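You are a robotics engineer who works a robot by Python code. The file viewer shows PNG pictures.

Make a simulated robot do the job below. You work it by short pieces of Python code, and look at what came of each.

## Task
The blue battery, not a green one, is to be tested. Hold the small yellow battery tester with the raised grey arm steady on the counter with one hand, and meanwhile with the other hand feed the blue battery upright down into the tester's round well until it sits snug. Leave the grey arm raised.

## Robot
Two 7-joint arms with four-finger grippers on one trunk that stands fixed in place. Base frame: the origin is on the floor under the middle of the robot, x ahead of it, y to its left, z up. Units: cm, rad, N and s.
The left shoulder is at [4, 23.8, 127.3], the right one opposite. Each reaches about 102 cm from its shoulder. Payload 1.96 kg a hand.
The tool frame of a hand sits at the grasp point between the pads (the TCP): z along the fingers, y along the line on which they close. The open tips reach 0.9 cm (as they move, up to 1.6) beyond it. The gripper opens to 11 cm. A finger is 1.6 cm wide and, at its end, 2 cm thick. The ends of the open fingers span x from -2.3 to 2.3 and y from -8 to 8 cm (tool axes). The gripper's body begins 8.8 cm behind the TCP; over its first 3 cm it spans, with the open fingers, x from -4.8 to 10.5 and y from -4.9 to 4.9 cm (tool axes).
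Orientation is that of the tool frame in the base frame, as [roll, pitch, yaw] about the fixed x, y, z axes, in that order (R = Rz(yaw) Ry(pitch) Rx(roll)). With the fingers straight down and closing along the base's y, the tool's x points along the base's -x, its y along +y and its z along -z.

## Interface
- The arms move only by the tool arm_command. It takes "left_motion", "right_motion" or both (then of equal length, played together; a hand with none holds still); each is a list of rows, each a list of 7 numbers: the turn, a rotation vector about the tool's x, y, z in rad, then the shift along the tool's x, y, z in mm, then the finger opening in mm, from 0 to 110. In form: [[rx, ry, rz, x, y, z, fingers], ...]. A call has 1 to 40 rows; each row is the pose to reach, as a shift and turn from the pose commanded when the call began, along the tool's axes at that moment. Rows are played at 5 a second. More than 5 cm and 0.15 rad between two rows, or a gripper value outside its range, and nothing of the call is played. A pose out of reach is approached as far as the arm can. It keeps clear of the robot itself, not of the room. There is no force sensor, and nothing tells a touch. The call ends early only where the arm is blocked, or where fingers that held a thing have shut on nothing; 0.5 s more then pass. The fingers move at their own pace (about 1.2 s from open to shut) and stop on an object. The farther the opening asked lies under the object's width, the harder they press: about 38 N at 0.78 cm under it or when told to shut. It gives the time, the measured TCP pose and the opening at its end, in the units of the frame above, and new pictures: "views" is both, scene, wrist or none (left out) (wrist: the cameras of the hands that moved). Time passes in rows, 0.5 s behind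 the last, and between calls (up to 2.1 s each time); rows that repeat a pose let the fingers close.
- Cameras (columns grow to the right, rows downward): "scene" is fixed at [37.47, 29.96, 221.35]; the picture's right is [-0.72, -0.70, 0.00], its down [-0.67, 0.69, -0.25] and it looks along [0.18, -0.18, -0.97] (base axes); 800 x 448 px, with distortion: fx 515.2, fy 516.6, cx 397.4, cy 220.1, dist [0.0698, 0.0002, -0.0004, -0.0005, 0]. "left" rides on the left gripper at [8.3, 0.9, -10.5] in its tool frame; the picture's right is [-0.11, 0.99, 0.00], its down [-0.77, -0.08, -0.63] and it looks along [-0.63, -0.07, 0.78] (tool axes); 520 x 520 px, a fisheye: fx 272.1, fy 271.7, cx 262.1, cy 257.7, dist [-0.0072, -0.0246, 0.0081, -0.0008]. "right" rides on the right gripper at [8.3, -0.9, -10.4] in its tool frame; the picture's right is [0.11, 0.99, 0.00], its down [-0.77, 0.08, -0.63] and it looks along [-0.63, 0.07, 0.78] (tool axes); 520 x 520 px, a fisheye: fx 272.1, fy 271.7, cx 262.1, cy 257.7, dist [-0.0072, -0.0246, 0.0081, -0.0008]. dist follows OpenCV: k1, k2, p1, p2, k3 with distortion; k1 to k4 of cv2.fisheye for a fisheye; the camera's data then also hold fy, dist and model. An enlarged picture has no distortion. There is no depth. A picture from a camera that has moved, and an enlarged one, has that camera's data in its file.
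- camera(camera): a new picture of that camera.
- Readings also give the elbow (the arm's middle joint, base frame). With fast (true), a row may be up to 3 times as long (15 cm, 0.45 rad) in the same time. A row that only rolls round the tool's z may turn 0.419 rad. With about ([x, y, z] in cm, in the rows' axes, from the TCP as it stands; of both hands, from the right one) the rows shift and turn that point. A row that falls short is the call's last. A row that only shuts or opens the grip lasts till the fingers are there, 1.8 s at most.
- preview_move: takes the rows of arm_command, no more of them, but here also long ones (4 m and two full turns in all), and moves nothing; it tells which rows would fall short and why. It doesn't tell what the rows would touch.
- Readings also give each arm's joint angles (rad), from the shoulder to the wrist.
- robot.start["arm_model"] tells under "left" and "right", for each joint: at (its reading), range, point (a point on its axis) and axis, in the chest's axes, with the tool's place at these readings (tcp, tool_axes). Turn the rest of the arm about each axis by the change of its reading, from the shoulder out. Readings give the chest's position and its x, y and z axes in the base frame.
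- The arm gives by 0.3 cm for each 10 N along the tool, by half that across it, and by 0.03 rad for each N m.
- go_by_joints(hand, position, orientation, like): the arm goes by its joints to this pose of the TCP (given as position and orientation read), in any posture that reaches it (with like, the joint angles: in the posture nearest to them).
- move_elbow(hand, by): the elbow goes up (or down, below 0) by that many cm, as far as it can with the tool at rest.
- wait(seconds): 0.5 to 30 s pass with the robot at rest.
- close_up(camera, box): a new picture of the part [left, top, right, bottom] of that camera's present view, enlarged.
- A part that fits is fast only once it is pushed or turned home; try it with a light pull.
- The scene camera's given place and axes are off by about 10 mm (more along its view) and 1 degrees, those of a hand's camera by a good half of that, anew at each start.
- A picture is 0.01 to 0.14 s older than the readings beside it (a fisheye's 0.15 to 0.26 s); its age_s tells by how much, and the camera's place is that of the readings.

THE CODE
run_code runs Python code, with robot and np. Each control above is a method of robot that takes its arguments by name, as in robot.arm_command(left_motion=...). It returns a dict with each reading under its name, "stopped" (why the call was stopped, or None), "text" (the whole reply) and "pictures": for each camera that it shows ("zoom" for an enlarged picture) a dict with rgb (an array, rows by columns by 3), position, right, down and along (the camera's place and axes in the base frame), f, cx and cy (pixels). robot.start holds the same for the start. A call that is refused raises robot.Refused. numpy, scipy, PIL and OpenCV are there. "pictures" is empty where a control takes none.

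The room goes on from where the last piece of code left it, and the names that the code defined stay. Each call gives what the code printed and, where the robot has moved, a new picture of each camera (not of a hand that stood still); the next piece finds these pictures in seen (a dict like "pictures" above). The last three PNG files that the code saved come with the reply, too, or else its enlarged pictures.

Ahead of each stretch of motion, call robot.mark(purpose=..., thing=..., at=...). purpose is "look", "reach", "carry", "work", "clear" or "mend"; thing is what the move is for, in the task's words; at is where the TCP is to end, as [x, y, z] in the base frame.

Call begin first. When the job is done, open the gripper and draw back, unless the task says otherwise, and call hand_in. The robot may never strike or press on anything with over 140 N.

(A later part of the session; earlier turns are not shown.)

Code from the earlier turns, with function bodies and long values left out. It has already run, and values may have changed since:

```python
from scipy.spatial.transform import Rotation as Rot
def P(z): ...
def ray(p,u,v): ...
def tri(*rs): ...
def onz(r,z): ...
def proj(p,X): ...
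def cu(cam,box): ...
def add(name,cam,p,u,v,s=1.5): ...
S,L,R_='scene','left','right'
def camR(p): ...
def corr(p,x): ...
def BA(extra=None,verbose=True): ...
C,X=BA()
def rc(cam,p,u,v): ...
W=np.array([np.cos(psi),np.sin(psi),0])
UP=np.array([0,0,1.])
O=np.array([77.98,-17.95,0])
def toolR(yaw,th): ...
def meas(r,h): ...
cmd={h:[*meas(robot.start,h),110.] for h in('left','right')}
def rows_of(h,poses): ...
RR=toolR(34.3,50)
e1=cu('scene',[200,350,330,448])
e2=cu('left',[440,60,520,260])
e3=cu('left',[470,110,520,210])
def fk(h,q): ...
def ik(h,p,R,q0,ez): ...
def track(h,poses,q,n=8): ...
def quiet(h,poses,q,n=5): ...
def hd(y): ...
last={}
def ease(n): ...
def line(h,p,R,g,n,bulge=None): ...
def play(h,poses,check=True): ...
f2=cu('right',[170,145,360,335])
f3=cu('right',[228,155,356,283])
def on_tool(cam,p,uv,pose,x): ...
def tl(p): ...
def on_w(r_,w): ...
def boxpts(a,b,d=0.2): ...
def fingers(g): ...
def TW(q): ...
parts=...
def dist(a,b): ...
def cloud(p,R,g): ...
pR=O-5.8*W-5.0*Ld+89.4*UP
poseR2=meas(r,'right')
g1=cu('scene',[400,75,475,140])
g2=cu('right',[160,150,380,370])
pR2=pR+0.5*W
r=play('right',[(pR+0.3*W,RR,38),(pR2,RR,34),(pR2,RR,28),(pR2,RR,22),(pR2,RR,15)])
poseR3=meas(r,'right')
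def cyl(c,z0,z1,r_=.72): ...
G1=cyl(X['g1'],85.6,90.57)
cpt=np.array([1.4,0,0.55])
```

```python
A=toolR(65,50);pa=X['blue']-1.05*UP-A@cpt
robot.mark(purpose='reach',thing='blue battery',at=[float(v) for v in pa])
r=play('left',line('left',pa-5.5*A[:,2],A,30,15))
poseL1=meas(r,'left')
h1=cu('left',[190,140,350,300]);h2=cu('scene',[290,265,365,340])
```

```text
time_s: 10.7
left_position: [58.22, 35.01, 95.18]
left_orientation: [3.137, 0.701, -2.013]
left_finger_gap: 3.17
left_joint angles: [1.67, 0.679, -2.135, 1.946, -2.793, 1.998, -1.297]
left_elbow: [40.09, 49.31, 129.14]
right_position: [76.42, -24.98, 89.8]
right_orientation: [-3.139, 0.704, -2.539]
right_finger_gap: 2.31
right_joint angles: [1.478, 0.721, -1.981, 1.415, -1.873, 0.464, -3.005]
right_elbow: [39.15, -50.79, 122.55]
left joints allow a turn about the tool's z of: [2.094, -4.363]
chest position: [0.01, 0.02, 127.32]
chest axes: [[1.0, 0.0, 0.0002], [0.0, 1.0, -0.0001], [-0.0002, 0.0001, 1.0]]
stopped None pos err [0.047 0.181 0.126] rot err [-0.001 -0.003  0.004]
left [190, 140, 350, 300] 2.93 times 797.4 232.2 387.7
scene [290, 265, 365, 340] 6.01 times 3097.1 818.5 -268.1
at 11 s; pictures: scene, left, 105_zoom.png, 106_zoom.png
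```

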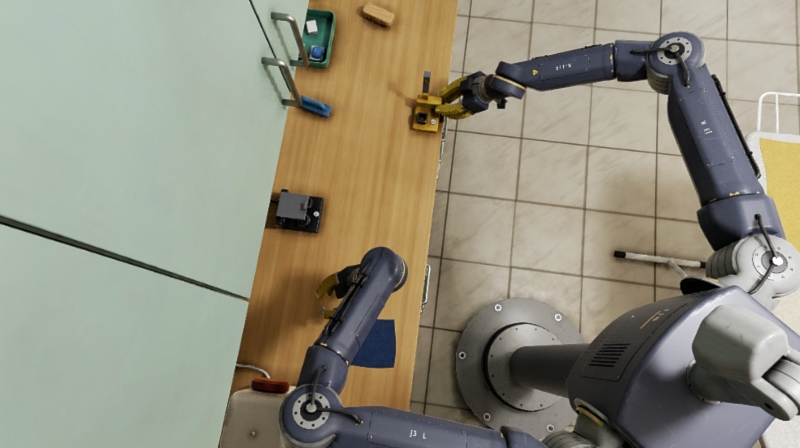

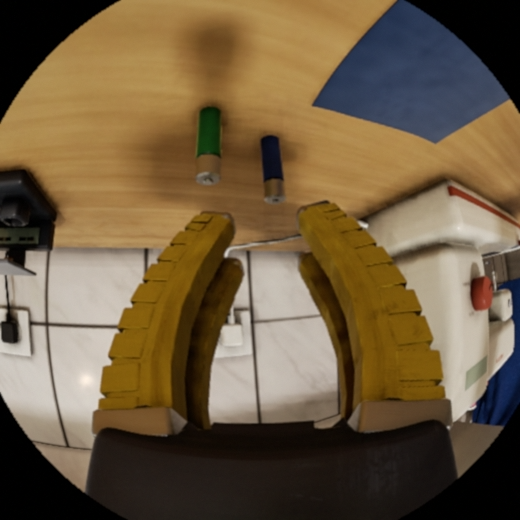

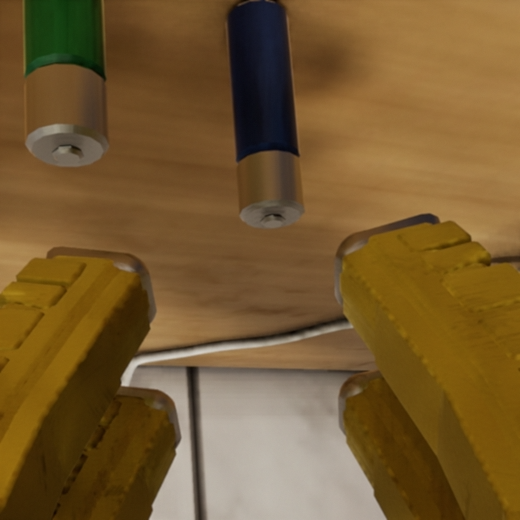

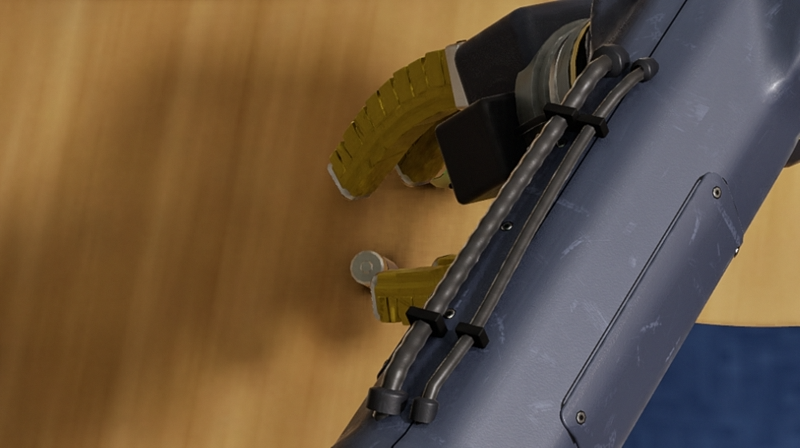

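```python
h3=cu('left',[230,125,320,215]);h4=cu('left',[285,70,365,150]);h5=cu('left',[165,100,255,190])
for n,p in(('blue',h3),('cA',h4),('g1',h5)): print(n,proj(corr(p,C[L]),X[n]))
```

```text
left [230, 125, 320, 215] 4.97 times 1352.2 187.3 734.0
left [285, 70, 365, 150] 4.00 times 1087.6 -56.4 977.2
left [165, 100, 255, 190] 4.30 times 1171.1 526.9 818.3
blue [[229.583 415.467]]
cA [[149.893 234.791]]
g1 [[244.007 434.796]]
at 11 s; pictures: 108_zoom.png, 109_zoom.png, 110_zoom.png
```

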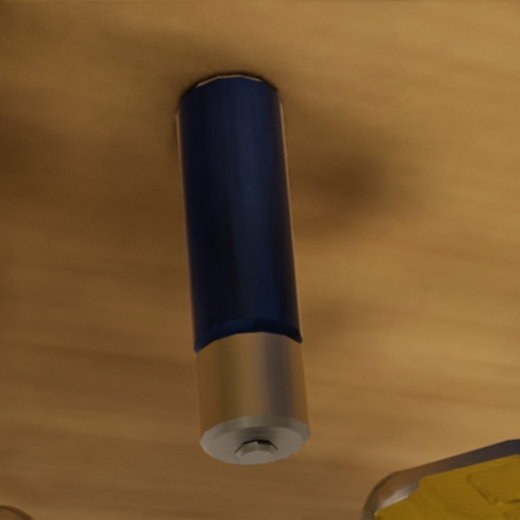

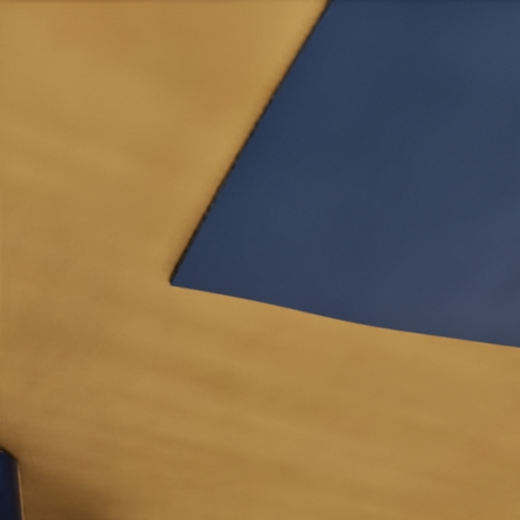

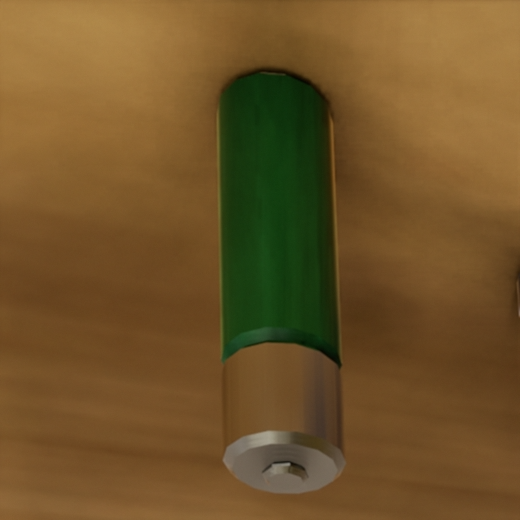

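```python
add('blue',L,h3,257,455);add('cA',L,h4,171,285);add('g1',L,h5,285,476)
C0,X0_=C,X
C,X=BA()
for uv in [(47,253),(440,217),(137,272),(345,258)]: print(uv,on_tool(L,h1,uv,poseL1,2.3))
for uv in [(155,310),(337,295)]: print(uv,on_tool(L,h1,uv,poseL1,1.3))
for uv in [(180,435),(340,420)]: print(uv,on_tool(L,h1,uv,poseL1,-1.7))
print('battery top in tool',poseL1[1].T@(X['blue']-poseL1[0]))
```

```text
scene [-0.006 -0.014 -0.01  -0.368  0.405 -0.238]
left [-0.003 -0.007 -0.001 -0.439 -0.115 -0.426]
right [-0.005  0.013 -0.004  0.161  0.229 -0.469]
b1 [  2.423 -24.205   4.835] [('s', [-0.2, -0.3]), ('l', [0.1, 0.1]), ('r', [-0.2, -0.2])]
b2 [22.277 -9.666  5.102] [('s', [-0.2, -0.1]), ('l', [0.0, 0.1]), ('r', [-0.0, -0.2])]
b3 [19.74  14.523  5.493] [('s', [0.2, 0.0]), ('l', [0.1, -0.2]), ('r', [-0.0, 0.3])]
b4 [-2.454 24.248  5.675] [('s', [0.4, -0.3]), ('r', [0.1, 0.2])]
blue [59.012 37.616 90.993] [('l', [0.2, 0.2]), ('s', [-0.2, 0.1]), ('r', [0.2, 0.8]), ('l', [0.0, -0.6])]
cA [54.974 35.62  86.152] [('l', [0.0, 0.2]), ('r', [0.4, -0.1]), ('l', [-0.3, 0.6]), ('r', [-0.1, 0.1]), ('l', [0.1, -0.0])]
cB [44.741 26.429 86.176] [('l', [0.0, 0.1]), ('r', [-0.2, -0.2]), ('s', [-0.1, 0.1])]
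cC [36.538 34.803 86.154] [('l', [-0.2, -0.3]), ('r', [0.0, -0.3]), ('s', [-0.6, -0.3])]
cD [46.675 43.97  86.162] [('l', [0.1, 0.1]), ('r', [-0.1, -0.1])]
contact [ 81.15  -22.194  99.443] [('s', [0.1, -0.4]), ('r', [0.3, -0.1])]
g1 [60.453 32.698 90.976] [('l', [-0.1, -0.4]), ('s', [0.6, 0.6]), ('r', [-0.3, -0.0]), ('l', [-0.1, 0.6])]
g2 [58.407 17.322 90.992] [('l', [-0.0, -0.1]), ('r', [0.1, 0.3])]
go [79.208 21.633 87.893] [('s', [0.1, -0.1]), ('l', [0.1, -0.0])]
pod [114.132 -11.408  88.35 ] [('s', [-0.1, -0.1]), ('r', [0.2, -0.1]), ('l', [-0.2, -0.0])]
t1 [ 29.593 -27.277   0.   ] [('s', [0.5, 0.2]), ('l', [0.1, 0.3]), ('r', [0.1, 0.2])]
t2 [  5.734 -45.722   0.002] [('s', [0.3, -0.1]), ('l', [0.3, -0.0])]
t3 [53.533 -9.138  0.001] [('s', [-0.2, 0.4]), ('l', [-0.4, -0.3]), ('r', [-0.2, 0.5])]
t4 [35.364 14.638  0.003] [('s', [-0.1, 0.5]), ('l', [-0.1, 0.5]), ('r', [-0.3, -0.2])]
t5 [17.283 38.332  0.001] [('s', [-0.1, 0.1]), ('r', [0.0, -0.2]), ('l', [-0.2, 0.1])]
t6 [-17.809 -63.858  -0.004] [('s', [-0.4, -0.2]), ('l', [-0.1, -0.2])]
test [ 75.19  -19.339  88.407] [('s', [0.0, -0.0]), ('r', [0.0, -0.0])]
white [121.595 -16.243  87.604] [('s', [0.0, -0.0]), ('r', [0.0, -0.0])]
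(47, 253) [ 2.3   -3.519  1.456]
(440, 217) [2.3   3.129 1.37 ]
(137, 272) [ 2.3   -1.86   0.524]
(345, 258) [2.3   1.459 0.344]
(155, 310) [ 1.3   -1.77   0.907]
(337, 295) [1.3   1.357 0.854]
(180, 435) [-1.7   -1.795  0.979]
(340, 420) [-1.7    1.351  1.041]
battery top in tool [0.642 0.377 4.939]
at 11 s; pictures: none, as the robot has not moved
```

```python
add('contact',R_,f2,194,489,2)
def ot(Cc,p,uv,pose,x):
    o,d=ray(corr(p,Cc),*uv);o=pose[1].T@(o-pose[0]);d=pose[1].T@d;return o+d*(x-o[0])/d[0]
def extra(C,X):
    r=[]
    for c,p,pose,a,b,x,gap in [(L,h1,poseL1,(47,253),(440,217),2.3,None),(L,h1,poseL1,(155,310),(337,295),1.3,3.17),(L,h1,poseL1,(180,435),(340,420),-1.7,3.17),
                           (R_,g2,poseR2,(153,150),(311,172),1.4,3.89),(R_,g2,poseR2,(150,250),(288,268),-1.7,3.89)]:
        u,v=ot(C[c],p,a,pose,x),ot(C[c],p,b,pose,x);r.append((u[1]+v[1])/2/.04)
        if gap: r.append((v[1]-u[1]-gap)/.15)
    return r
C,X=BA(extra)
for uv in [(47,253),(440,217),(137,272),(345,258)]: print(uv,on_tool(L,h1,uv,poseL1,2.3))
for uv in [(155,310),(337,295)]: print(uv,on_tool(L,h1,uv,poseL1,1.3))
print('battery top in tool',poseL1[1].T@(X['blue']-poseL1[0]))
# battery size
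def closest_vertical(r_,c):
    o,d=r_;t=((c[:2]-o[:2])@d[:2])/(d[:2]@d[:2]);p=o+t*d;return np.linalg.norm((p-c)[:2]),p[2]
for uv in [(177,115),(283,110),(194,345),(303,335),(200,440),(310,430)]: print(uv,closest_vertical(rc(L,h3,*uv),X['blue']))
def on_cyl(r_,c,rad):
    o,d=r_;a=d[:2]@d[:2];b=(o-c)[:2]@d[:2];k=(o-c)[:2]@(o-c)[:2]-rad**2;return o+d*(-b-np.sqrt(b*b-a*k))/a
for uv in [(228,75),(249,333),(254,417)]: print(uv,on_cyl(rc(L,h3,*uv),X['blue'],.7))
```

```text
scene [-0.005 -0.015 -0.013 -0.4    0.665 -0.295]
left [-0.003 -0.006 -0.004 -0.25  -0.312 -0.333]
right [-0.005  0.017 -0.006  0.104  0.129 -0.28 ]
b1 [  2.532 -24.195   4.895] [('s', [-0.3, -0.4]), ('l', [0.1, 0.2]), ('r', [-0.1, -0.3])]
b2 [22.293 -9.628  5.077] [('s', [-0.2, -0.1]), ('l', [0.1, 0.1]), ('r', [-0.0, -0.3])]
b3 [19.673 14.543  5.404] [('s', [0.2, -0.0]), ('l', [0.2, -0.2]), ('r', [-0.0, 0.3])]
b4 [-2.568 24.225  5.527] [('s', [0.4, -0.2]), ('r', [0.2, 0.2])]
blue [58.892 37.838 90.756] [('l', [0.4, 0.3]), ('s', [-0.1, 0.1]), ('r', [0.2, 0.7]), ('l', [-0.1, -0.9])]
cA [54.847 35.811 85.901] [('l', [-0.2, 0.0]), ('r', [0.3, -0.3]), ('l', [-0.4, 0.5]), ('r', [-0.1, -0.0]), ('l', [0.1, 0.1])]
cB [44.638 26.586 85.919] [('l', [-0.1, 0.0]), ('r', [-0.1, -0.1]), ('s', [-0.1, 0.1])]
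cC [36.392 34.948 85.91 ] [('l', [-0.1, -0.5]), ('r', [-0.1, -0.1]), ('s', [-0.6, -0.3])]
cD [46.515 44.152 85.926] [('l', [0.3, -0.1]), ('r', [-0.3, -0.1])]
contact [ 81.301 -22.057  99.146] [('s', [0.2, -0.4]), ('r', [0.4, -0.2]), ('r', [-0.1, 0.0])]
g1 [60.36  32.915 90.741] [('l', [-0.2, -0.1]), ('s', [0.6, 0.5]), ('r', [-0.2, -0.0]), ('l', [-0.1, 0.4])]
g2 [58.358 17.518 90.751] [('l', [-0.2, 0.0]), ('r', [0.6, 0.3])]
go [79.192 21.893 87.617] [('s', [0.0, -0.1]), ('l', [0.0, -0.0])]
pod [114.314 -11.126  88.072] [('s', [-0.0, -0.1]), ('r', [0.2, -0.0]), ('l', [-0.1, -0.1])]
t1 [ 29.662 -27.202   0.001] [('s', [0.5, 0.3]), ('l', [0.2, 0.3]), ('r', [0.0, 0.1])]
t2 [  5.858 -45.729   0.002] [('s', [0.3, -0.0]), ('l', [0.2, 0.0])]
t3 [53.526 -8.998  0.001] [('s', [-0.1, 0.4]), ('l', [-0.4, -0.3]), ('r', [-0.3, 0.6])]
t4 [35.295 14.704  0.003] [('s', [0.0, 0.5]), ('l', [-0.1, 0.5]), ('r', [-0.2, -0.1])]
t5 [17.163 38.318  0.   ] [('s', [-0.1, -0.0]), ('r', [0.0, -0.1]), ('l', [-0.0, 0.0])]
t6 [-17.628 -63.933  -0.004] [('s', [-0.4, -0.2]), ('l', [-0.2, -0.1])]
test [ 75.318 -19.21   88.09 ] [('s', [0.0, -0.1]), ('r', [0.0, -0.0])]
white [121.829 -15.951  87.293] [('s', [-0.0, 0.0]), ('r', [-0.0, 0.0])]
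(47, 253) [ 2.3   -3.356  1.768]
(440, 217) [2.3   3.366 1.723]
(137, 272) [ 2.3   -1.682  0.837]
(345, 258) [2.3   1.675 0.674]
(155, 310) [ 1.3   -1.584  1.208]
(337, 295) [1.3   1.572 1.171]
battery top in tool [0.68  0.579 5.218]
(177, 115) (np.float64(0.6858026734980365), np.float64(85.85009374212943))
(283, 110) (np.float64(0.7341111276415542), np.float64(85.96176603685102))
(194, 345) (np.float64(0.6935732249897923), np.float64(89.19618464055097))
(303, 335) (np.float64(0.7215088357273738), np.float64(89.21652176939796))
(200, 440) (np.float64(0.7096636725777166), np.float64(90.51013511707495))
(310, 430) (np.float64(0.6982502313109273), np.float64(90.52247012665221))
(228, 75) [58.558 37.224 85.839]
(249, 333) [58.568 37.218 89.453]
(254, 417) [58.591 37.206 90.567]
at 11 s; pictures: none, as the robot has not moved
```

```python
cpt=np.array([1.4,0,0.75]);pa=X['blue']-1.05*UP-A@cpt
err=poseL1[0]-cmd['left'][0];tgt=pa-err
p0=cmd['left'][0];d=tgt-p0;lat=d-(d@A[:,2])*A[:,2]
poses=[(p0+min(1,2.2*s)*lat+s*(d-lat),A,30) for s in ease(6)]
robot.mark(purpose='reach',thing='blue battery',at=[float(v) for v in pa])
r=play('left',poses);poseL2=meas(r,'left')
print('contact in tool',poseL2[1].T@(X['blue']-1.05*UP-poseL2[0]))
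k1=cu('left',[190,130,350,290]);print(proj(corr(k1,C[L]),[X['blue'],X['g1']]))
```

```text
time_s: 12.2
left_position: [59.0, 38.3, 90.94]
left_orientation: [3.132, 0.697, -2.012]
left_finger_gap: 3.17
left_joint angles: [1.599, 0.719, -2.149, 1.876, -2.826, 1.899, -1.286]
left_elbow: [38.96, 51.09, 126.62]
right_position: [76.42, -24.98, 89.8]
right_orientation: [-3.139, 0.704, -2.539]
right_finger_gap: 2.31
right_joint angles: [1.478, 0.721, -1.981, 1.415, -1.873, 0.464, -3.005]
right_elbow: [39.02, -51.09, 122.51]
left joints allow a turn about the tool's z of: [2.094, -4.189]
chest position: [0.01, 0.02, 127.32]
chest axes: [[1.0, 0.0, 0.0001], [0.0, 1.0, -0.0001], [-0.0001, 0.0001, 1.0]]
stopped None pos err [-0.095  0.108 -0.115] rot err [-0.006  0.001  0.004]
contact in tool [ 1.147 -0.106  0.647]
left [190, 130, 350, 290] 2.89 times 786.8 232.2 420.3
[[244.141 410.083]
 [-51.37  371.339]]
at 12 s; pictures: scene, left, 113_zoom.png
```

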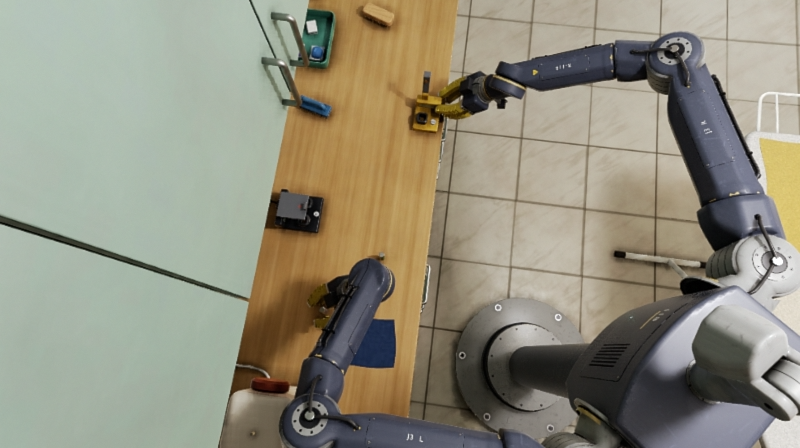

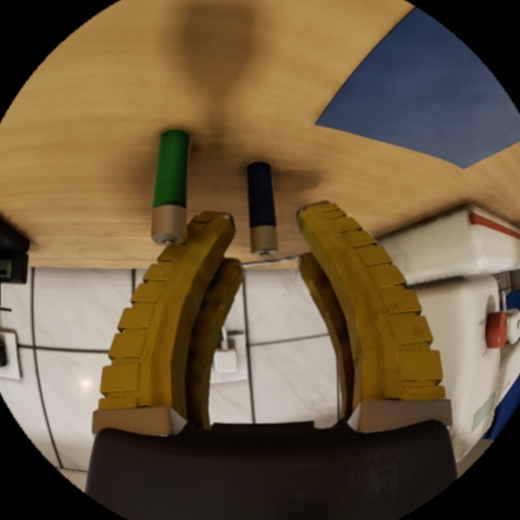

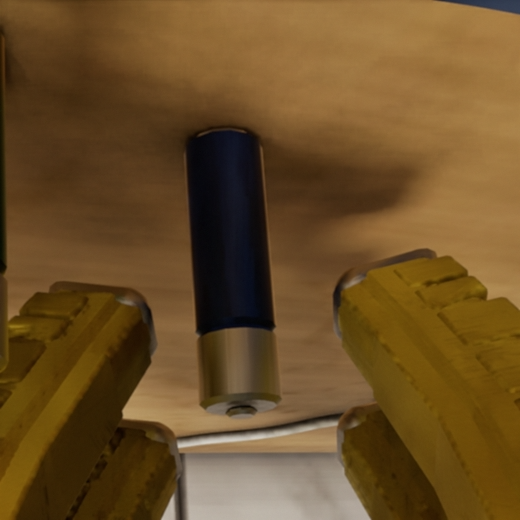

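```python
k2=cu('left',[215,155,315,260])
p0=cmd['left'][0];p1=p0-0.13*A[:,1]+0.1*UP
robot.mark(purpose='reach',thing='blue battery',at=[float(v) for v in p1])
r=play('left',[(p1,A,26),(p1,A,21),(p1,A,17),(p1,A,13),(p1,A,0)]);poseL3=meas(r,'left')
print('contact in tool',poseL3[1].T@(X['blue']-1.05*UP-poseL3[0]))
k3=cu('left',[215,155,315,260]);k4=cu('left',[190,130,350,290])
```

```text
left [215, 155, 315, 260] 4.63 times 1261.1 245.0 508.7
time_s: 14.6
left_position: [59.2, 38.27, 91.21]
left_orientation: [3.134, 0.697, -2.012]
left_finger_gap: 0.0
left_joint angles: [1.6, 0.717, -2.147, 1.873, -2.824, 1.897, -1.29]
left_elbow: [39.15, 51.0, 126.65]
right_position: [76.41, -24.99, 89.82]
right_orientation: [-3.139, 0.704, -2.539]
right_finger_gap: 2.28
right_joint angles: [1.478, 0.721, -1.981, 1.417, -1.873, 0.464, -3.007]
right_elbow: [39.01, -50.87, 122.64]
left joints allow a turn about the tool's z of: [1.92, -4.363]
chest position: [0.03, 0.01, 127.32]
chest axes: [[1.0, 0.0, 0.0], [0.0, 1.0, 0.0], [0.0, 0.0, 1.0]]
stopped in row 5 (left hand): the held thing left the tool; the commanded pose is now the measured one
stopped stopped in row 5 (left hand): the held thing left the tool; the commanded pose is now the measured one pos err [-0.013  0.133  0.055] rot err [-0.004  0.001  0.004]
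contact in tool [1.365 0.088 0.819]
left [215, 155, 315, 260] 4.63 times 1261.1 245.0 508.7
left [190, 130, 350, 290] 2.89 times 786.8 232.2 420.3
at 15 s; pictures: scene, left, 115_zoom.png, 118_zoom.png, 119_zoom.png
```

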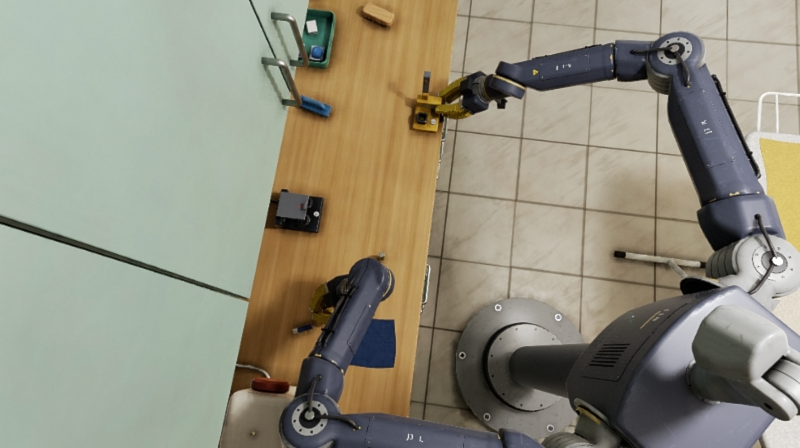

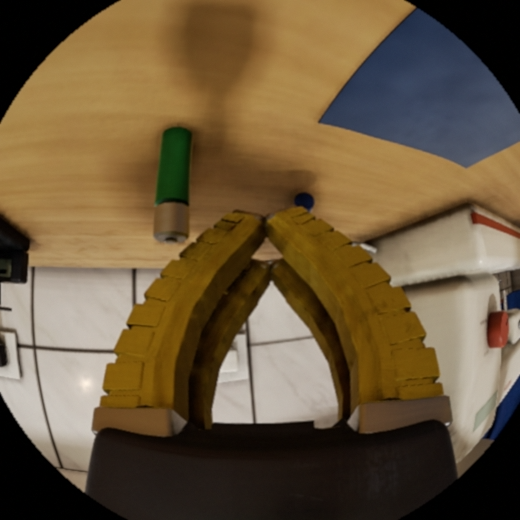

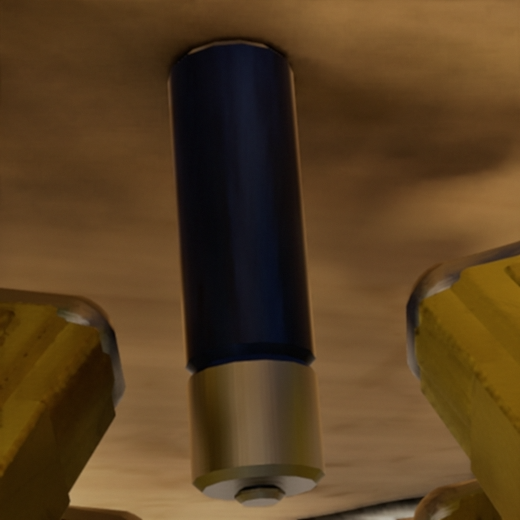

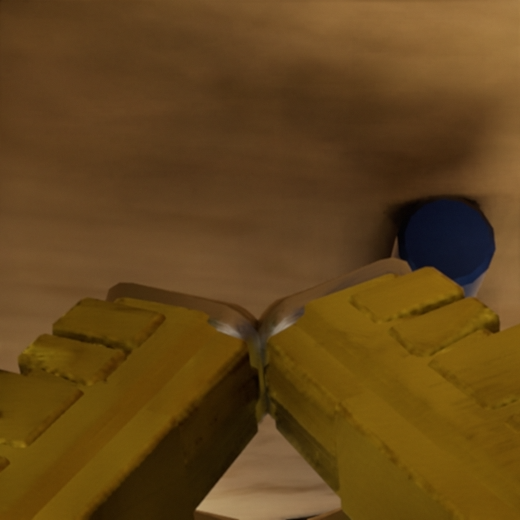

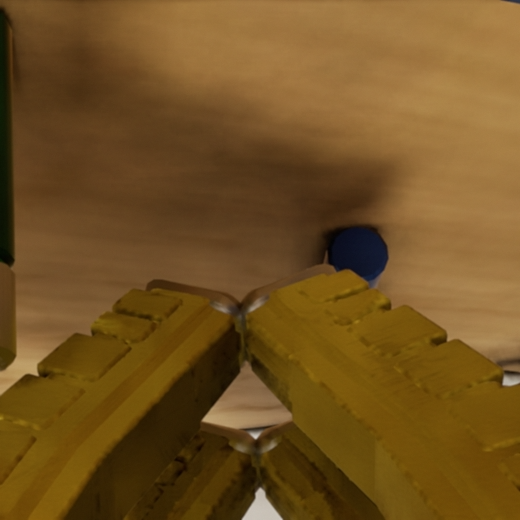

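```python
cmd['left']=[poseL3[0],poseL3[1],0.]
m1=cu('scene',[272,285,347,360]);m2=cu('left',[262,165,350,253])
m3=cu('left',[223,190,313,280])
```

```text
scene [272, 285, 347, 360] 6.02 times 3103.8 926.4 -388.1
left [262, 165, 350, 253] 5.42 times 1475.7 1.6 545.7
left [223, 190, 313, 280] 5.59 times 1522.0 225.3 392.6
at 15 s; pictures: 121_zoom.png, 122_zoom.png, 123_zoom.png
```

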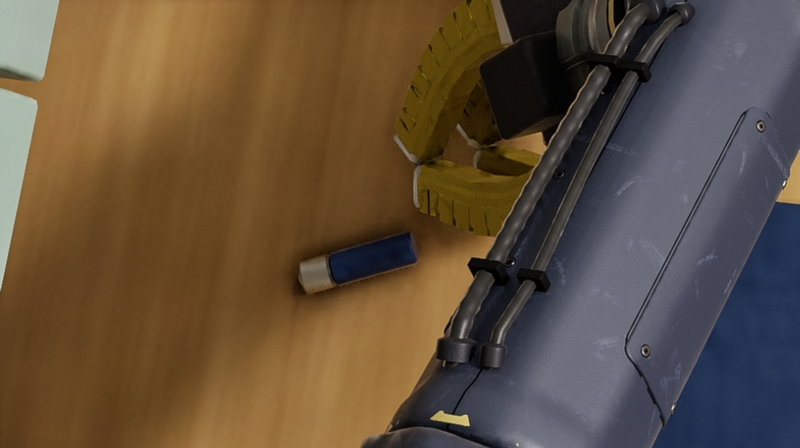

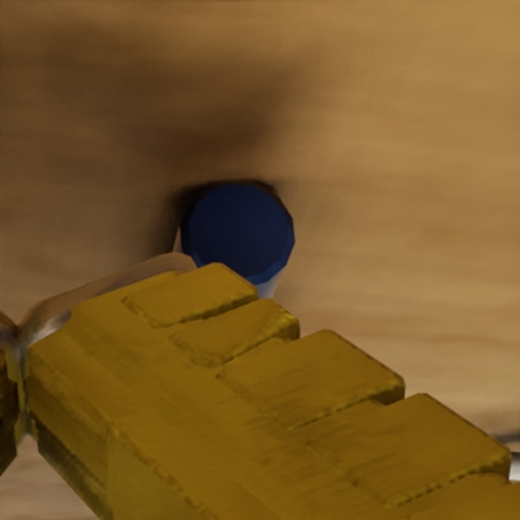

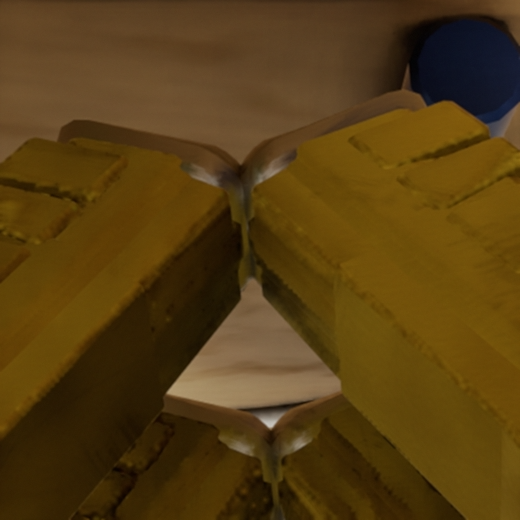

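```python
ZC=85.73
bb,e=tri(rc(S,m1,413,247),rc(L,m2,238,231));print('bottom end',bb,e)
bb=onz(rc(S,m1,413,247),ZC+.71);bt=onz(rc(S,m1,301,278),ZC+.71);print(bb,bt,np.linalg.norm(bt-bb),np.degrees(np.arctan2(*(bt-bb)[[1,0]])))
print('closed, near face')
for uv in [(58,138),(72,120),(130,126),(195,137),(225,151),(241,168),(180,158),(232,195),(243,222),(275,142),(340,112),(405,91),(424,100)]: print(uv,on_tool(L,m3,uv,poseL3,2.3),on_tool(L,m3,uv,poseL3,2.1))
def on_y(cam,p,uv,pose,y=0):
    o,d=rc(cam,p,*uv);o=pose[1].T@(o-pose[0]);d=pose[1].T@d;return o+d*(y-o[1])/d[1]
for uv,x in [((250,280),.7),((250,280),.9),((268,428),-.7),((268,428),-.9),((272,480),-.7)]: print(uv,on_tool(L,m3,uv,poseL3,x))
print('far end',on_tool(L,k4,(259,488),poseL3,-2.3),on_tool(L,k4,(259,488),poseL3,-2.1))
for n,a,b in [('far junction',(419,163),(258,470)),('near junction',(478,148),(243,340))]:
    p,e=tri(rc(S,m1,*a),rc(L,k4,*b));print(n,poseL3[1].T@(p-poseL3[0]),e)
m4=cu('scene',[300,282,345,334])
m5=cu('right',[205,180,315,290])
```

```text
bottom end [58.389 42.756 86.441] [0.01 0.01]
[58.38  42.758 86.44 ] [60.804 47.025 86.44 ] 4.907475039017335 60.3983130729214
closed, near face
(58, 138) [ 2.3   -1.533  1.545] [ 2.1   -1.604  1.905]
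(72, 120) [ 2.3   -1.434  1.849] [ 2.1   -1.501  2.218]
(130, 126) [ 2.3   -0.893  1.64 ] [ 2.1   -0.944  2.003]
(195, 137) [ 2.3   -0.304  1.339] [ 2.1   -0.336  1.693]
(225, 151) [ 2.3   -0.038  1.053] [ 2.1   -0.063  1.398]
(241, 168) [2.3   0.1   0.749] [2.1   0.079 1.085]
(180, 158) [ 2.3   -0.425  1.005] [ 2.1   -0.461  1.348]
(232, 195) [2.3   0.026 0.337] [2.1   0.003 0.66 ]
(243, 222) [ 2.3    0.116 -0.082] [2.1   0.096 0.229]
(275, 142) [2.3   0.392 1.128] [2.1   0.38  1.475]
(340, 112) [2.3   0.97  1.542] [2.1   0.975 1.902]
(405, 91) [2.3   1.559 1.81 ] [2.1   1.582 2.178]
(424, 100) [2.3   1.709 1.617] [2.1   1.737 1.979]
(250, 280) [0.7   0.02  1.397]
(250, 280) [0.9   0.038 1.111]
(268, 428) [-0.7    0.055  0.884]
(268, 428) [-0.9    0.039  1.118]
(272, 480) [-0.7    0.082  0.137]
far end [-2.3    0.009  1.201] [-2.1    0.023  0.995]
far junction [-1.503  0.026  0.875] [0.028 0.028]
near junction [1.485 0.026 0.926] [0.036 0.036]
scene [300, 282, 345, 334] 8.68 times 4470.9 1047.3 -533.8
right [205, 180, 315, 290] 4.53 times 1232.0 270.0 369.4
at 15 s; pictures: 124_zoom.png, 125_zoom.png
```

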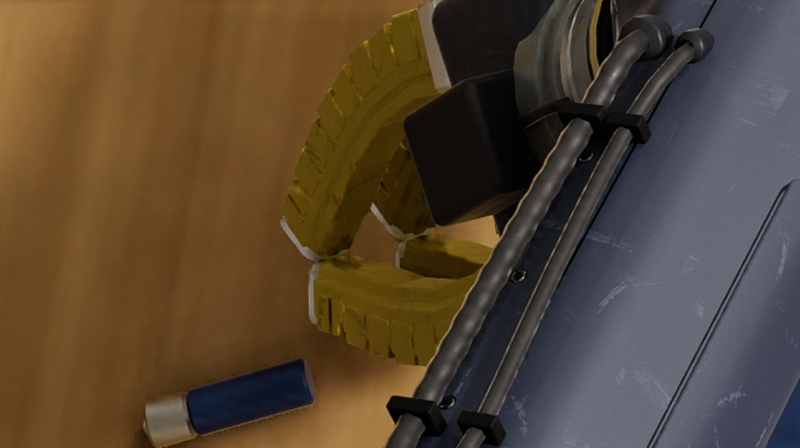

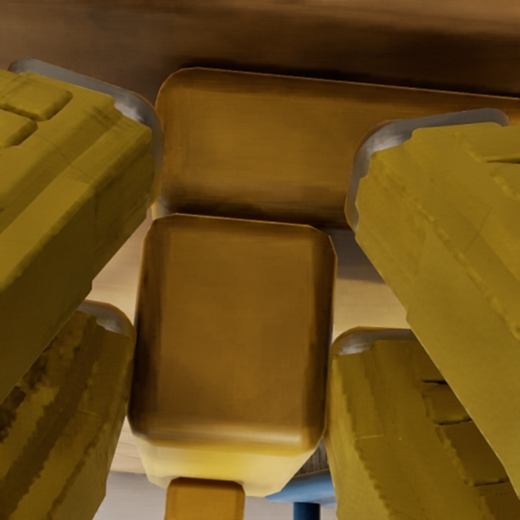

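```python
n1=cu('left',[380,280,520,480]);n2=cu('scene',[200,230,430,448]);n3=cu('right',[430,230,520,420])
```

```text
left [380, 280, 520, 480] 0.93 times 252.9 -22.5 -22.5
scene [200, 230, 430, 448] 2.09 times 1075.6 569.7 -20.6
right [430, 230, 520, 420] 0.83 times 225.8 35.5 35.5
at 15 s; pictures: 126_zoom.png, 127_zoom.png, 128_zoom.png
```

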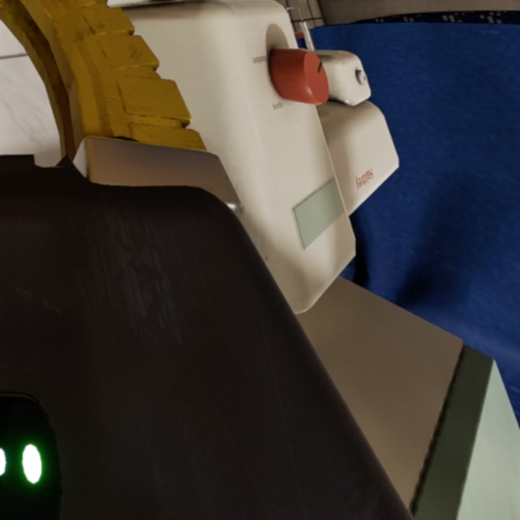

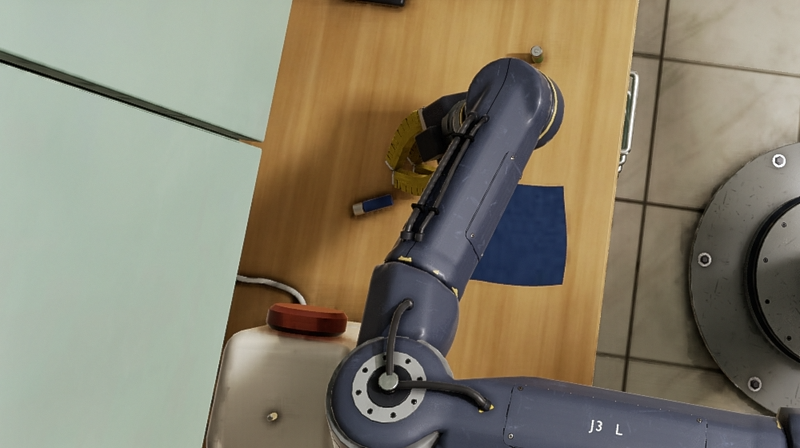

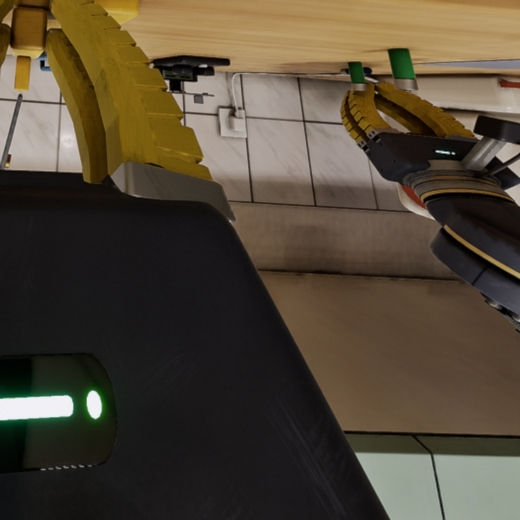

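```python
N=np.array([.8,.6,0]);E=np.array([-.6,.8,0])
def ne(p): return np.round([p@N,p@E,p[2]],1)
def on_n(r_,n): o,d=r_;return o+d*(n-o@N)/(d@N)
def on_e(r_,n): o,d=r_;return o+d*(n-o@E)/(d@E)
sl=seen['left']
p,e=tri(rc(L,e3,249,366),rc(L,sl,471,210));print('base red stripe end',ne(p),e)
p,e=tri(rc(L,e3,314,392),rc(L,sl,470,280));print('pillar foot',ne(p),e)
p,e=tri(rc(S,e1,425,135),rc(L,e2,515,455));print('wheel',ne(p),e)
for ee in (10,11,12):
    print(ee,'wheel sides',[ne(on_e(rc(S,e1,*a),ee)) for a in [(345,131),(505,148),(425,146)]],[ne(on_e(rc(L,e2,*a),ee)) for a in [(431,445),(470,420),(500,490)]])
for nn in (68,69,70): print(nn,'pillar top',[ne(on_n(rc(L,n1,*a),nn)) for a in [(300,312),(355,250),(399,165)]])
for zc in (135,140,145): print(zc,ne(onz(rc(R_,n3,472,436),zc)),ne(onz(rc(L,n1,463,345),zc)),ne(onz(rc(S,n2,261,148),zc)))
bdir=hd(60.4);bb=np.array([58.38,42.76,ZC+.71])
Rp=np.stack([bdir,np.cross(-UP,bdir),-UP],1);pp=bb+4.5*bdir;pp[2]=ZC+1.6
qn=np.array(last['r']['left_joint angles']);print(pp,ne(pp))
for ez in (136,133,128):
    track('left',[(pp+6*UP,toolR(65+90,80),ez),(pp,Rp,ez)],qn)
    track('left',[(pp+6*UP,toolR(65-90,80),ez),(pp,Rp,ez)],qn)
```

```text
base red stripe end [66.9 14.2 86.9] [0.037 0.037]
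pillar foot [69.  14.4 93.3] [0.533 0.533]
wheel [ 74.6  11.6 108.3] [0.327 0.327]
10 wheel sides [array([ 73.1,  10. , 128.6]), array([ 67.7,  10. , 125.3]), array([ 69.7,  10. , 129.7])] [array([ 73.1,  10. , 105.8]), array([ 69.7,  10. , 107.4]), array([ 75.6,  10. , 109.7])]
11 wheel sides [array([ 76.3,  11. , 116.6]), array([ 70.2,  11. , 112.9]), array([ 72.5,  11. , 117.8])] [array([ 74.6,  11. , 104.8]), array([ 71. ,  11. , 106.5]), array([ 77.2,  11. , 108.9])]
12 wheel sides [array([ 79.5,  12. , 104.6]), array([ 72.7,  12. , 100.5]), array([ 75.3,  12. , 106. ])] [array([ 76.1,  12. , 103.8]), array([ 72.3,  12. , 105.7]), array([ 78.7,  12. , 108.2])]
68 pillar top [array([ 68. ,  12.9, 111.1]), array([ 68. ,  22.5, 111.4]), array([ 68. ,  37.6, 109.6])]
69 pillar top [array([ 69. ,  15.3, 112.9]), array([ 69. ,  25.8, 113.2]), array([ 69. ,  42.5, 111.3])]
70 pillar top [array([ 70. ,  17.7, 114.7]), array([ 70. ,  29.1, 115. ]), array([ 70. ,  47.3, 112.9])]
135 [ 68.5  -2.9 135. ] [ 71.6  55.7 135. ] [ 74.8  -2.2 135. ]
140 [ 72.7   4.6 140. ] [ 73.2  63.7 140. ] [ 73.3  -1.9 140. ]
145 [ 76.9  12.  145. ] [ 74.8  71.6 145. ] [ 71.7  -1.7 145. ]
[60.603 46.673 87.33 ] [76.5  1.  87.3]
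  q [ 1.91  0.73 -2.58  1.39 -1.45  1.26 -0.42] err 0.00 elbow [ 37.1  52.  136. ] wrist [ 64.2  45.  115.8]
  q [ 1.91  0.68 -2.81  1.46 -1.17  0.77  1.15] err 0.00 elbow [ 38.2  50.8 136. ] wrist [ 60.6  46.7 110.1]
  q [ 1.98  0.92 -2.57  1.62 -1.53  0.86 -3.33] err 0.00 elbow [ 30.8  58.1 136. ] wrist [ 57.   48.4 115.8]
  q [ 1.91  0.68 -2.81  1.46 -1.17  0.77 -5.13] err 0.00 elbow [ 38.2  50.8 136. ] wrist [ 60.6  46.7 110.1]
  q [ 1.82  0.81 -2.37  1.39 -1.65  1.41 -0.42] err 0.00 elbow [ 35.8  54.3 133. ] wrist [ 64.2  45.  115.8]
  q [ 1.83  0.79 -2.58  1.46 -1.45  0.94  1.22] err 0.00 elbow [ 35.9  54.2 133. ] wrist [ 60.6  46.7 110.1]
  q [ 1.88  1.   -2.38  1.62 -1.68  1.   -3.33] err 0.00 elbow [ 29.4  59.8 133. ] wrist [ 57.   48.4 115.8]
  q [ 1.83  0.79 -2.58  1.46 -1.45  0.94 -5.06] err 0.00 elbow [ 35.9  54.2 133. ] wrist [ 60.6  46.7 110.1]
  q [ 1.64  0.89 -2.02  1.39 -1.94  1.64 -0.46] err 0.00 elbow [ 34.   56.5 128. ] wrist [ 64.2  45.  115.8]
  q [ 1.66  0.92 -2.22  1.46 -1.76  1.19  1.21] err 0.00 elbow [ 33.1  57.3 128. ] wrist [ 60.6  46.7 110.1]
  q [ 1.66  1.08 -2.02  1.62 -1.89  1.21 -3.38] err 0.00 elbow [ 27.5  61.4 128. ] wrist [ 57.   48.4 115.8]
  q [ 1.66  0.92 -2.22  1.46 -1.76  1.19 -5.07] err 0.00 elbow [ 33.1  57.3 128. ] wrist [ 60.6  46.7 110.1]
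at 15 s; pictures: none, as the robot has not moved
```

```python
def trap(n,k=3):
    v=np.minimum(1,np.minimum(np.arange(1,n+1),np.arange(n,0,-1))/(k+1.));return np.cumsum(v)/v.sum()
def sm(x): x=np.clip(x,0,1);return x*x*(3-2*x)
p0=cmd['left'][0];hov=pp+5*UP
poses=[]
for s in trap(28):
    p=p0+sm(s*1.15)*(hov-p0)+UP*3.5*np.sin(np.pi*s**0.55)
    poses.append((p,toolR(64.7+(240.4-64.7)*s,50+40*(1-(1-s)**2)),30*sm((s-.2)/.6)))
print('green clearance',min(dist(cyl(X['g1'],85.7,90.76),cloud(p,R,g/10)) for p,R,g in poses))
robot.mark(purpose='mend',thing='blue battery',at=[float(v) for v in pp])
r=play('left',poses);poseL4=meas(r,'left')
o1=cu('left',[190,130,350,290]);o2=cu('scene',[200,230,430,448])
```

```text
green clearance 1.43
time_s: 19.5
left_position: [61.01, 46.07, 94.43]
left_orientation: [3.13, 0.023, 0.359]
left_finger_gap: 2.92
left_joint angles: [1.237, 0.993, -1.314, 1.487, -2.316, 1.864, 0.237]
left_elbow: [29.37, 59.35, 119.4]
right_position: [76.42, -24.89, 89.55]
right_orientation: [-3.139, 0.703, -2.537]
right_finger_gap: 2.28
right_joint angles: [1.48, 0.719, -1.979, 1.417, -1.874, 0.466, -3.007]
right_elbow: [39.2, -50.84, 122.83]
left joints allow a turn about the tool's z of: [3.316, -2.967]
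chest position: [-0.08, -0.01, 127.27]
chest axes: [[1.0, 0.0019, 0.0001], [-0.0019, 1.0, 0.0006], [-0.0001, -0.0006, 1.0]]
stopped in row 23 (left hand): the arm was blocked; the commanded pose is now the measured one
stopped stopped in row 23 (left hand): the arm was blocked; the commanded pose is now the measured one pos err [ 0.407 -0.603  2.1  ] rot err [-0.003 -0.026  0.695]
left [190, 130, 350, 290] 2.89 times 786.8 232.2 420.3
scene [200, 230, 430, 448] 2.09 times 1075.6 569.7 -20.6
at 20 s; pictures: scene, left, 131_zoom.png, 132_zoom.png
```

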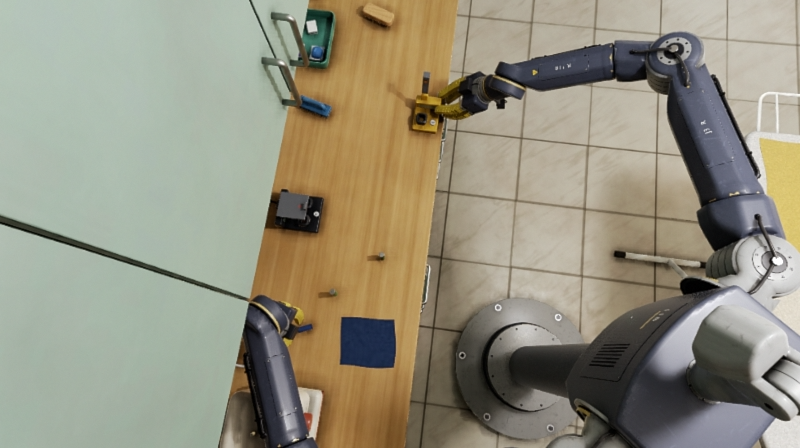

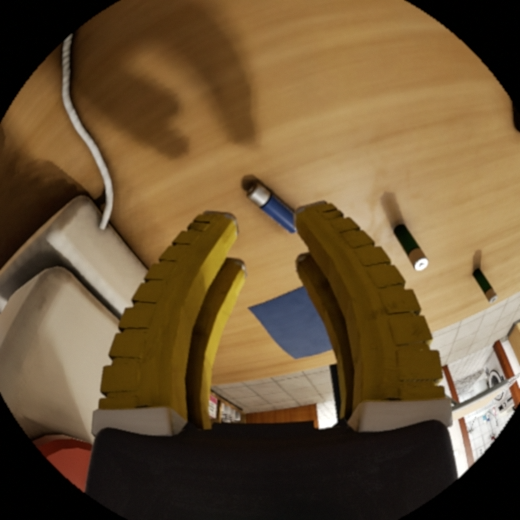

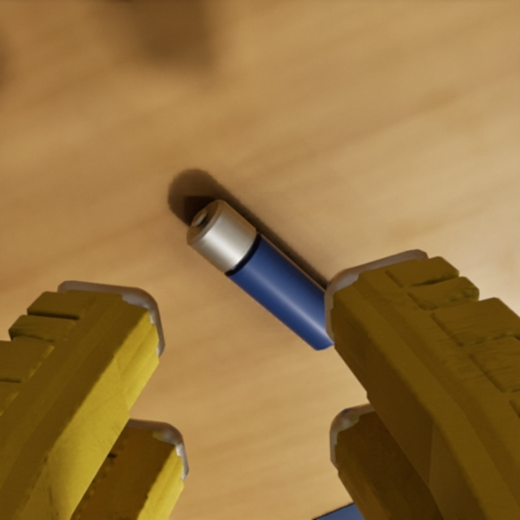

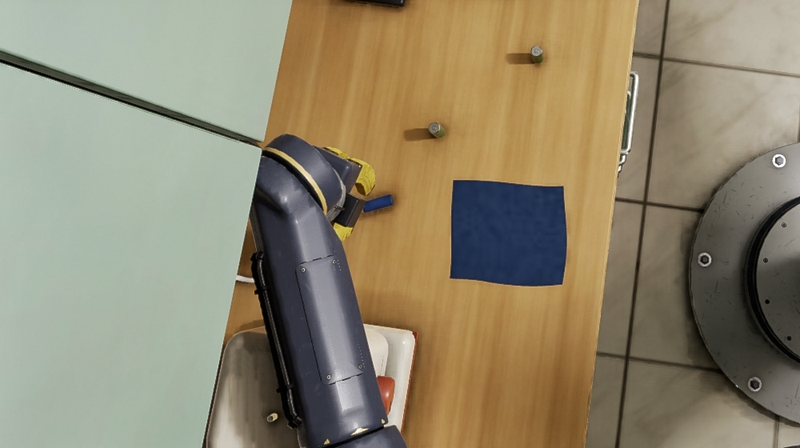

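```python
robot.mark(purpose='mend',thing='blue battery',at=[float(v) for v in poseL4[0]])
r=robot.move_elbow(hand='left',by=16);print(r['text']);last['r']=r
poseL5=meas(r,'left');cmd['left']=[poseL4[0],poseL4[1],30.]
o3=cu('scene',[200,350,330,448]);o4=cu('right',[430,230,520,420]);o5=cu('scene',[400,75,475,140])
```

```text
time_s: 21.8
left_position: [61.02, 46.19, 94.43]
left_orientation: [3.13, 0.023, 0.359]
left_finger_gap: 2.92
left_joint angles: [1.904, 0.866, -2.435, 1.489, -1.559, 1.187, 0.457]
left_elbow: [33.42, 55.99, 134.73]
right_position: [76.41, -24.87, 89.55]
right_orientation: [-3.138, 0.702, -2.539]
right_finger_gap: 2.28
right_joint angles: [1.478, 0.717, -1.979, 1.415, -1.878, 0.466, -3.002]
right_elbow: [39.13, -50.8, 123.05]
chest position: [-0.05, 0.02, 127.26]
chest axes: [[1.0, 0.0001, 0.0], [-0.0001, 1.0, -0.0002], [0.0, 0.0002, 1.0]]
scene [200, 350, 330, 448] 4.65 times 2395.0 1006.5 -594.0
right [430, 230, 520, 420] 0.83 times 225.8 35.5 35.5
scene [400, 75, 475, 140] 6.97 times 3592.5 121.2 1003.1
at 22 s; pictures: scene, 135_zoom.png, 136_zoom.png, 137_zoom.png
```

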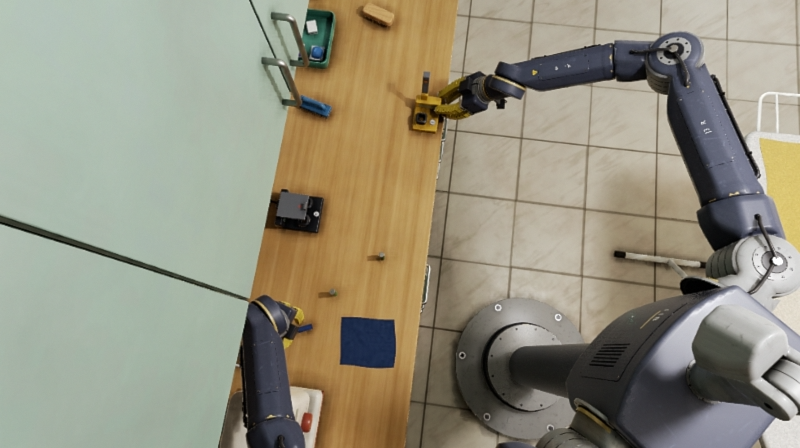

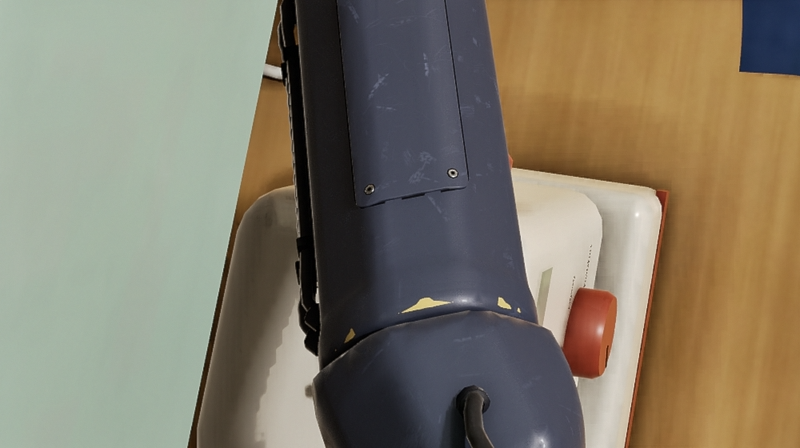

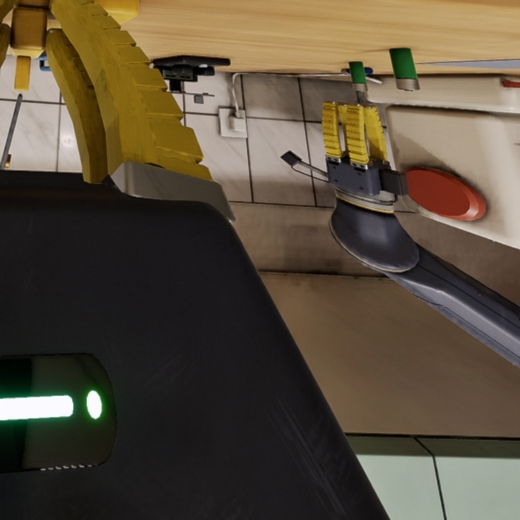

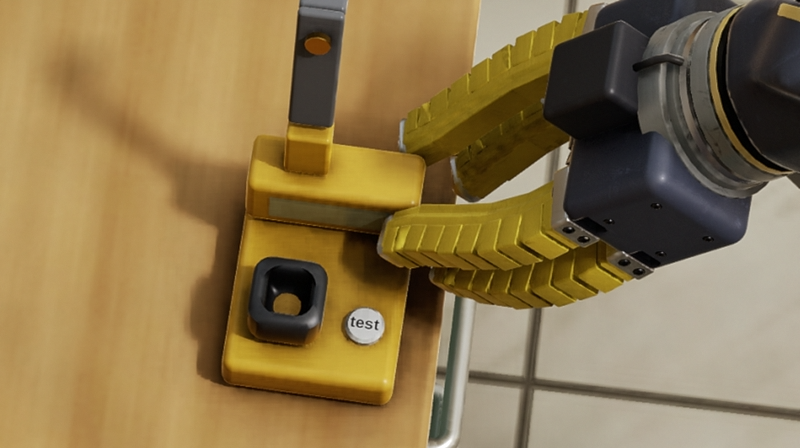

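```python
mach=np.array([n*N+e*E+z*UP for n in np.linspace(69.5,82,10) for e in np.linspace(15,45,25) for z in (113.7,)]+[n*N+11.6*E+109.5*UP for n in (73,75.5,78)])
def fore_clear(q):
    pts=fk('left',q)[2];return dist(mach,np.linspace(pts[3],pts[5],60))
print('when blocked',fore_clear([1.237,0.993,-1.314,1.487,-2.316,1.864,0.237]),'now',fore_clear(r['left_joint angles']))
print('nub from left cam',onz(rc(L,o1,199,219),ZC+.71))
robot.mark(purpose='mend',thing='blue battery',at=[float(v) for v in pp])
p0,R0,_=cmd['left'];rv=Rot.from_matrix(R0.T@Rp).as_rotvec();hov=pp+4.5*UP
r=play('left',[(p0+s*(hov-p0),R0@Rot.from_rotvec(s*rv).as_matrix(),30) for s in trap(7,1)]);poseL6=meas(r,'left')
print('forearm',fore_clear(r['left_joint angles']))
q1=cu('left',[205,150,335,280]);q2=cu('right',[470,250,520,350]);q3=cu('scene',[272,285,347,360])
```

```text
when blocked 4.73 now 11.43
nub from left cam [60.924 47.308 86.44 ]
time_s: 23.7
left_position: [60.78, 46.79, 91.92]
left_orientation: [-3.139, -0.001, 1.056]
left_finger_gap: 2.92
left_joint angles: [1.723, 0.949, -2.173, 1.496, -1.798, 1.302, 1.176]
left_elbow: [31.84, 58.38, 129.72]
right_position: [76.41, -24.89, 89.54]
right_orientation: [-3.138, 0.702, -2.539]
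right_finger_gap: 2.28
right_joint angles: [1.478, 0.717, -1.979, 1.415, -1.878, 0.466, -3.002]
right_elbow: [39.13, -50.8, 123.05]
left joints allow a turn about the tool's z of: [4.189, -1.92]
chest position: [-0.05, -0.0, 127.26]
chest axes: [[1.0, 0.0, 0.0], [0.0, 1.0, 0.0], [0.0, 0.0, 1.0]]
stopped None pos err [0.177 0.117 0.09 ] rot err [ 0.003  0.001 -0.002]
forearm 7.8
left [205, 150, 335, 280] 3.70 times 1005.6 226.7 434.3
right [470, 250, 520, 350] 3.12 times 850.1 -828.7 36.7
scene [272, 285, 347, 360] 6.02 times 3103.8 926.4 -388.1
at 24 s; pictures: scene, left, 141_zoom.png, 142_zoom.png, 143_zoom.png
```

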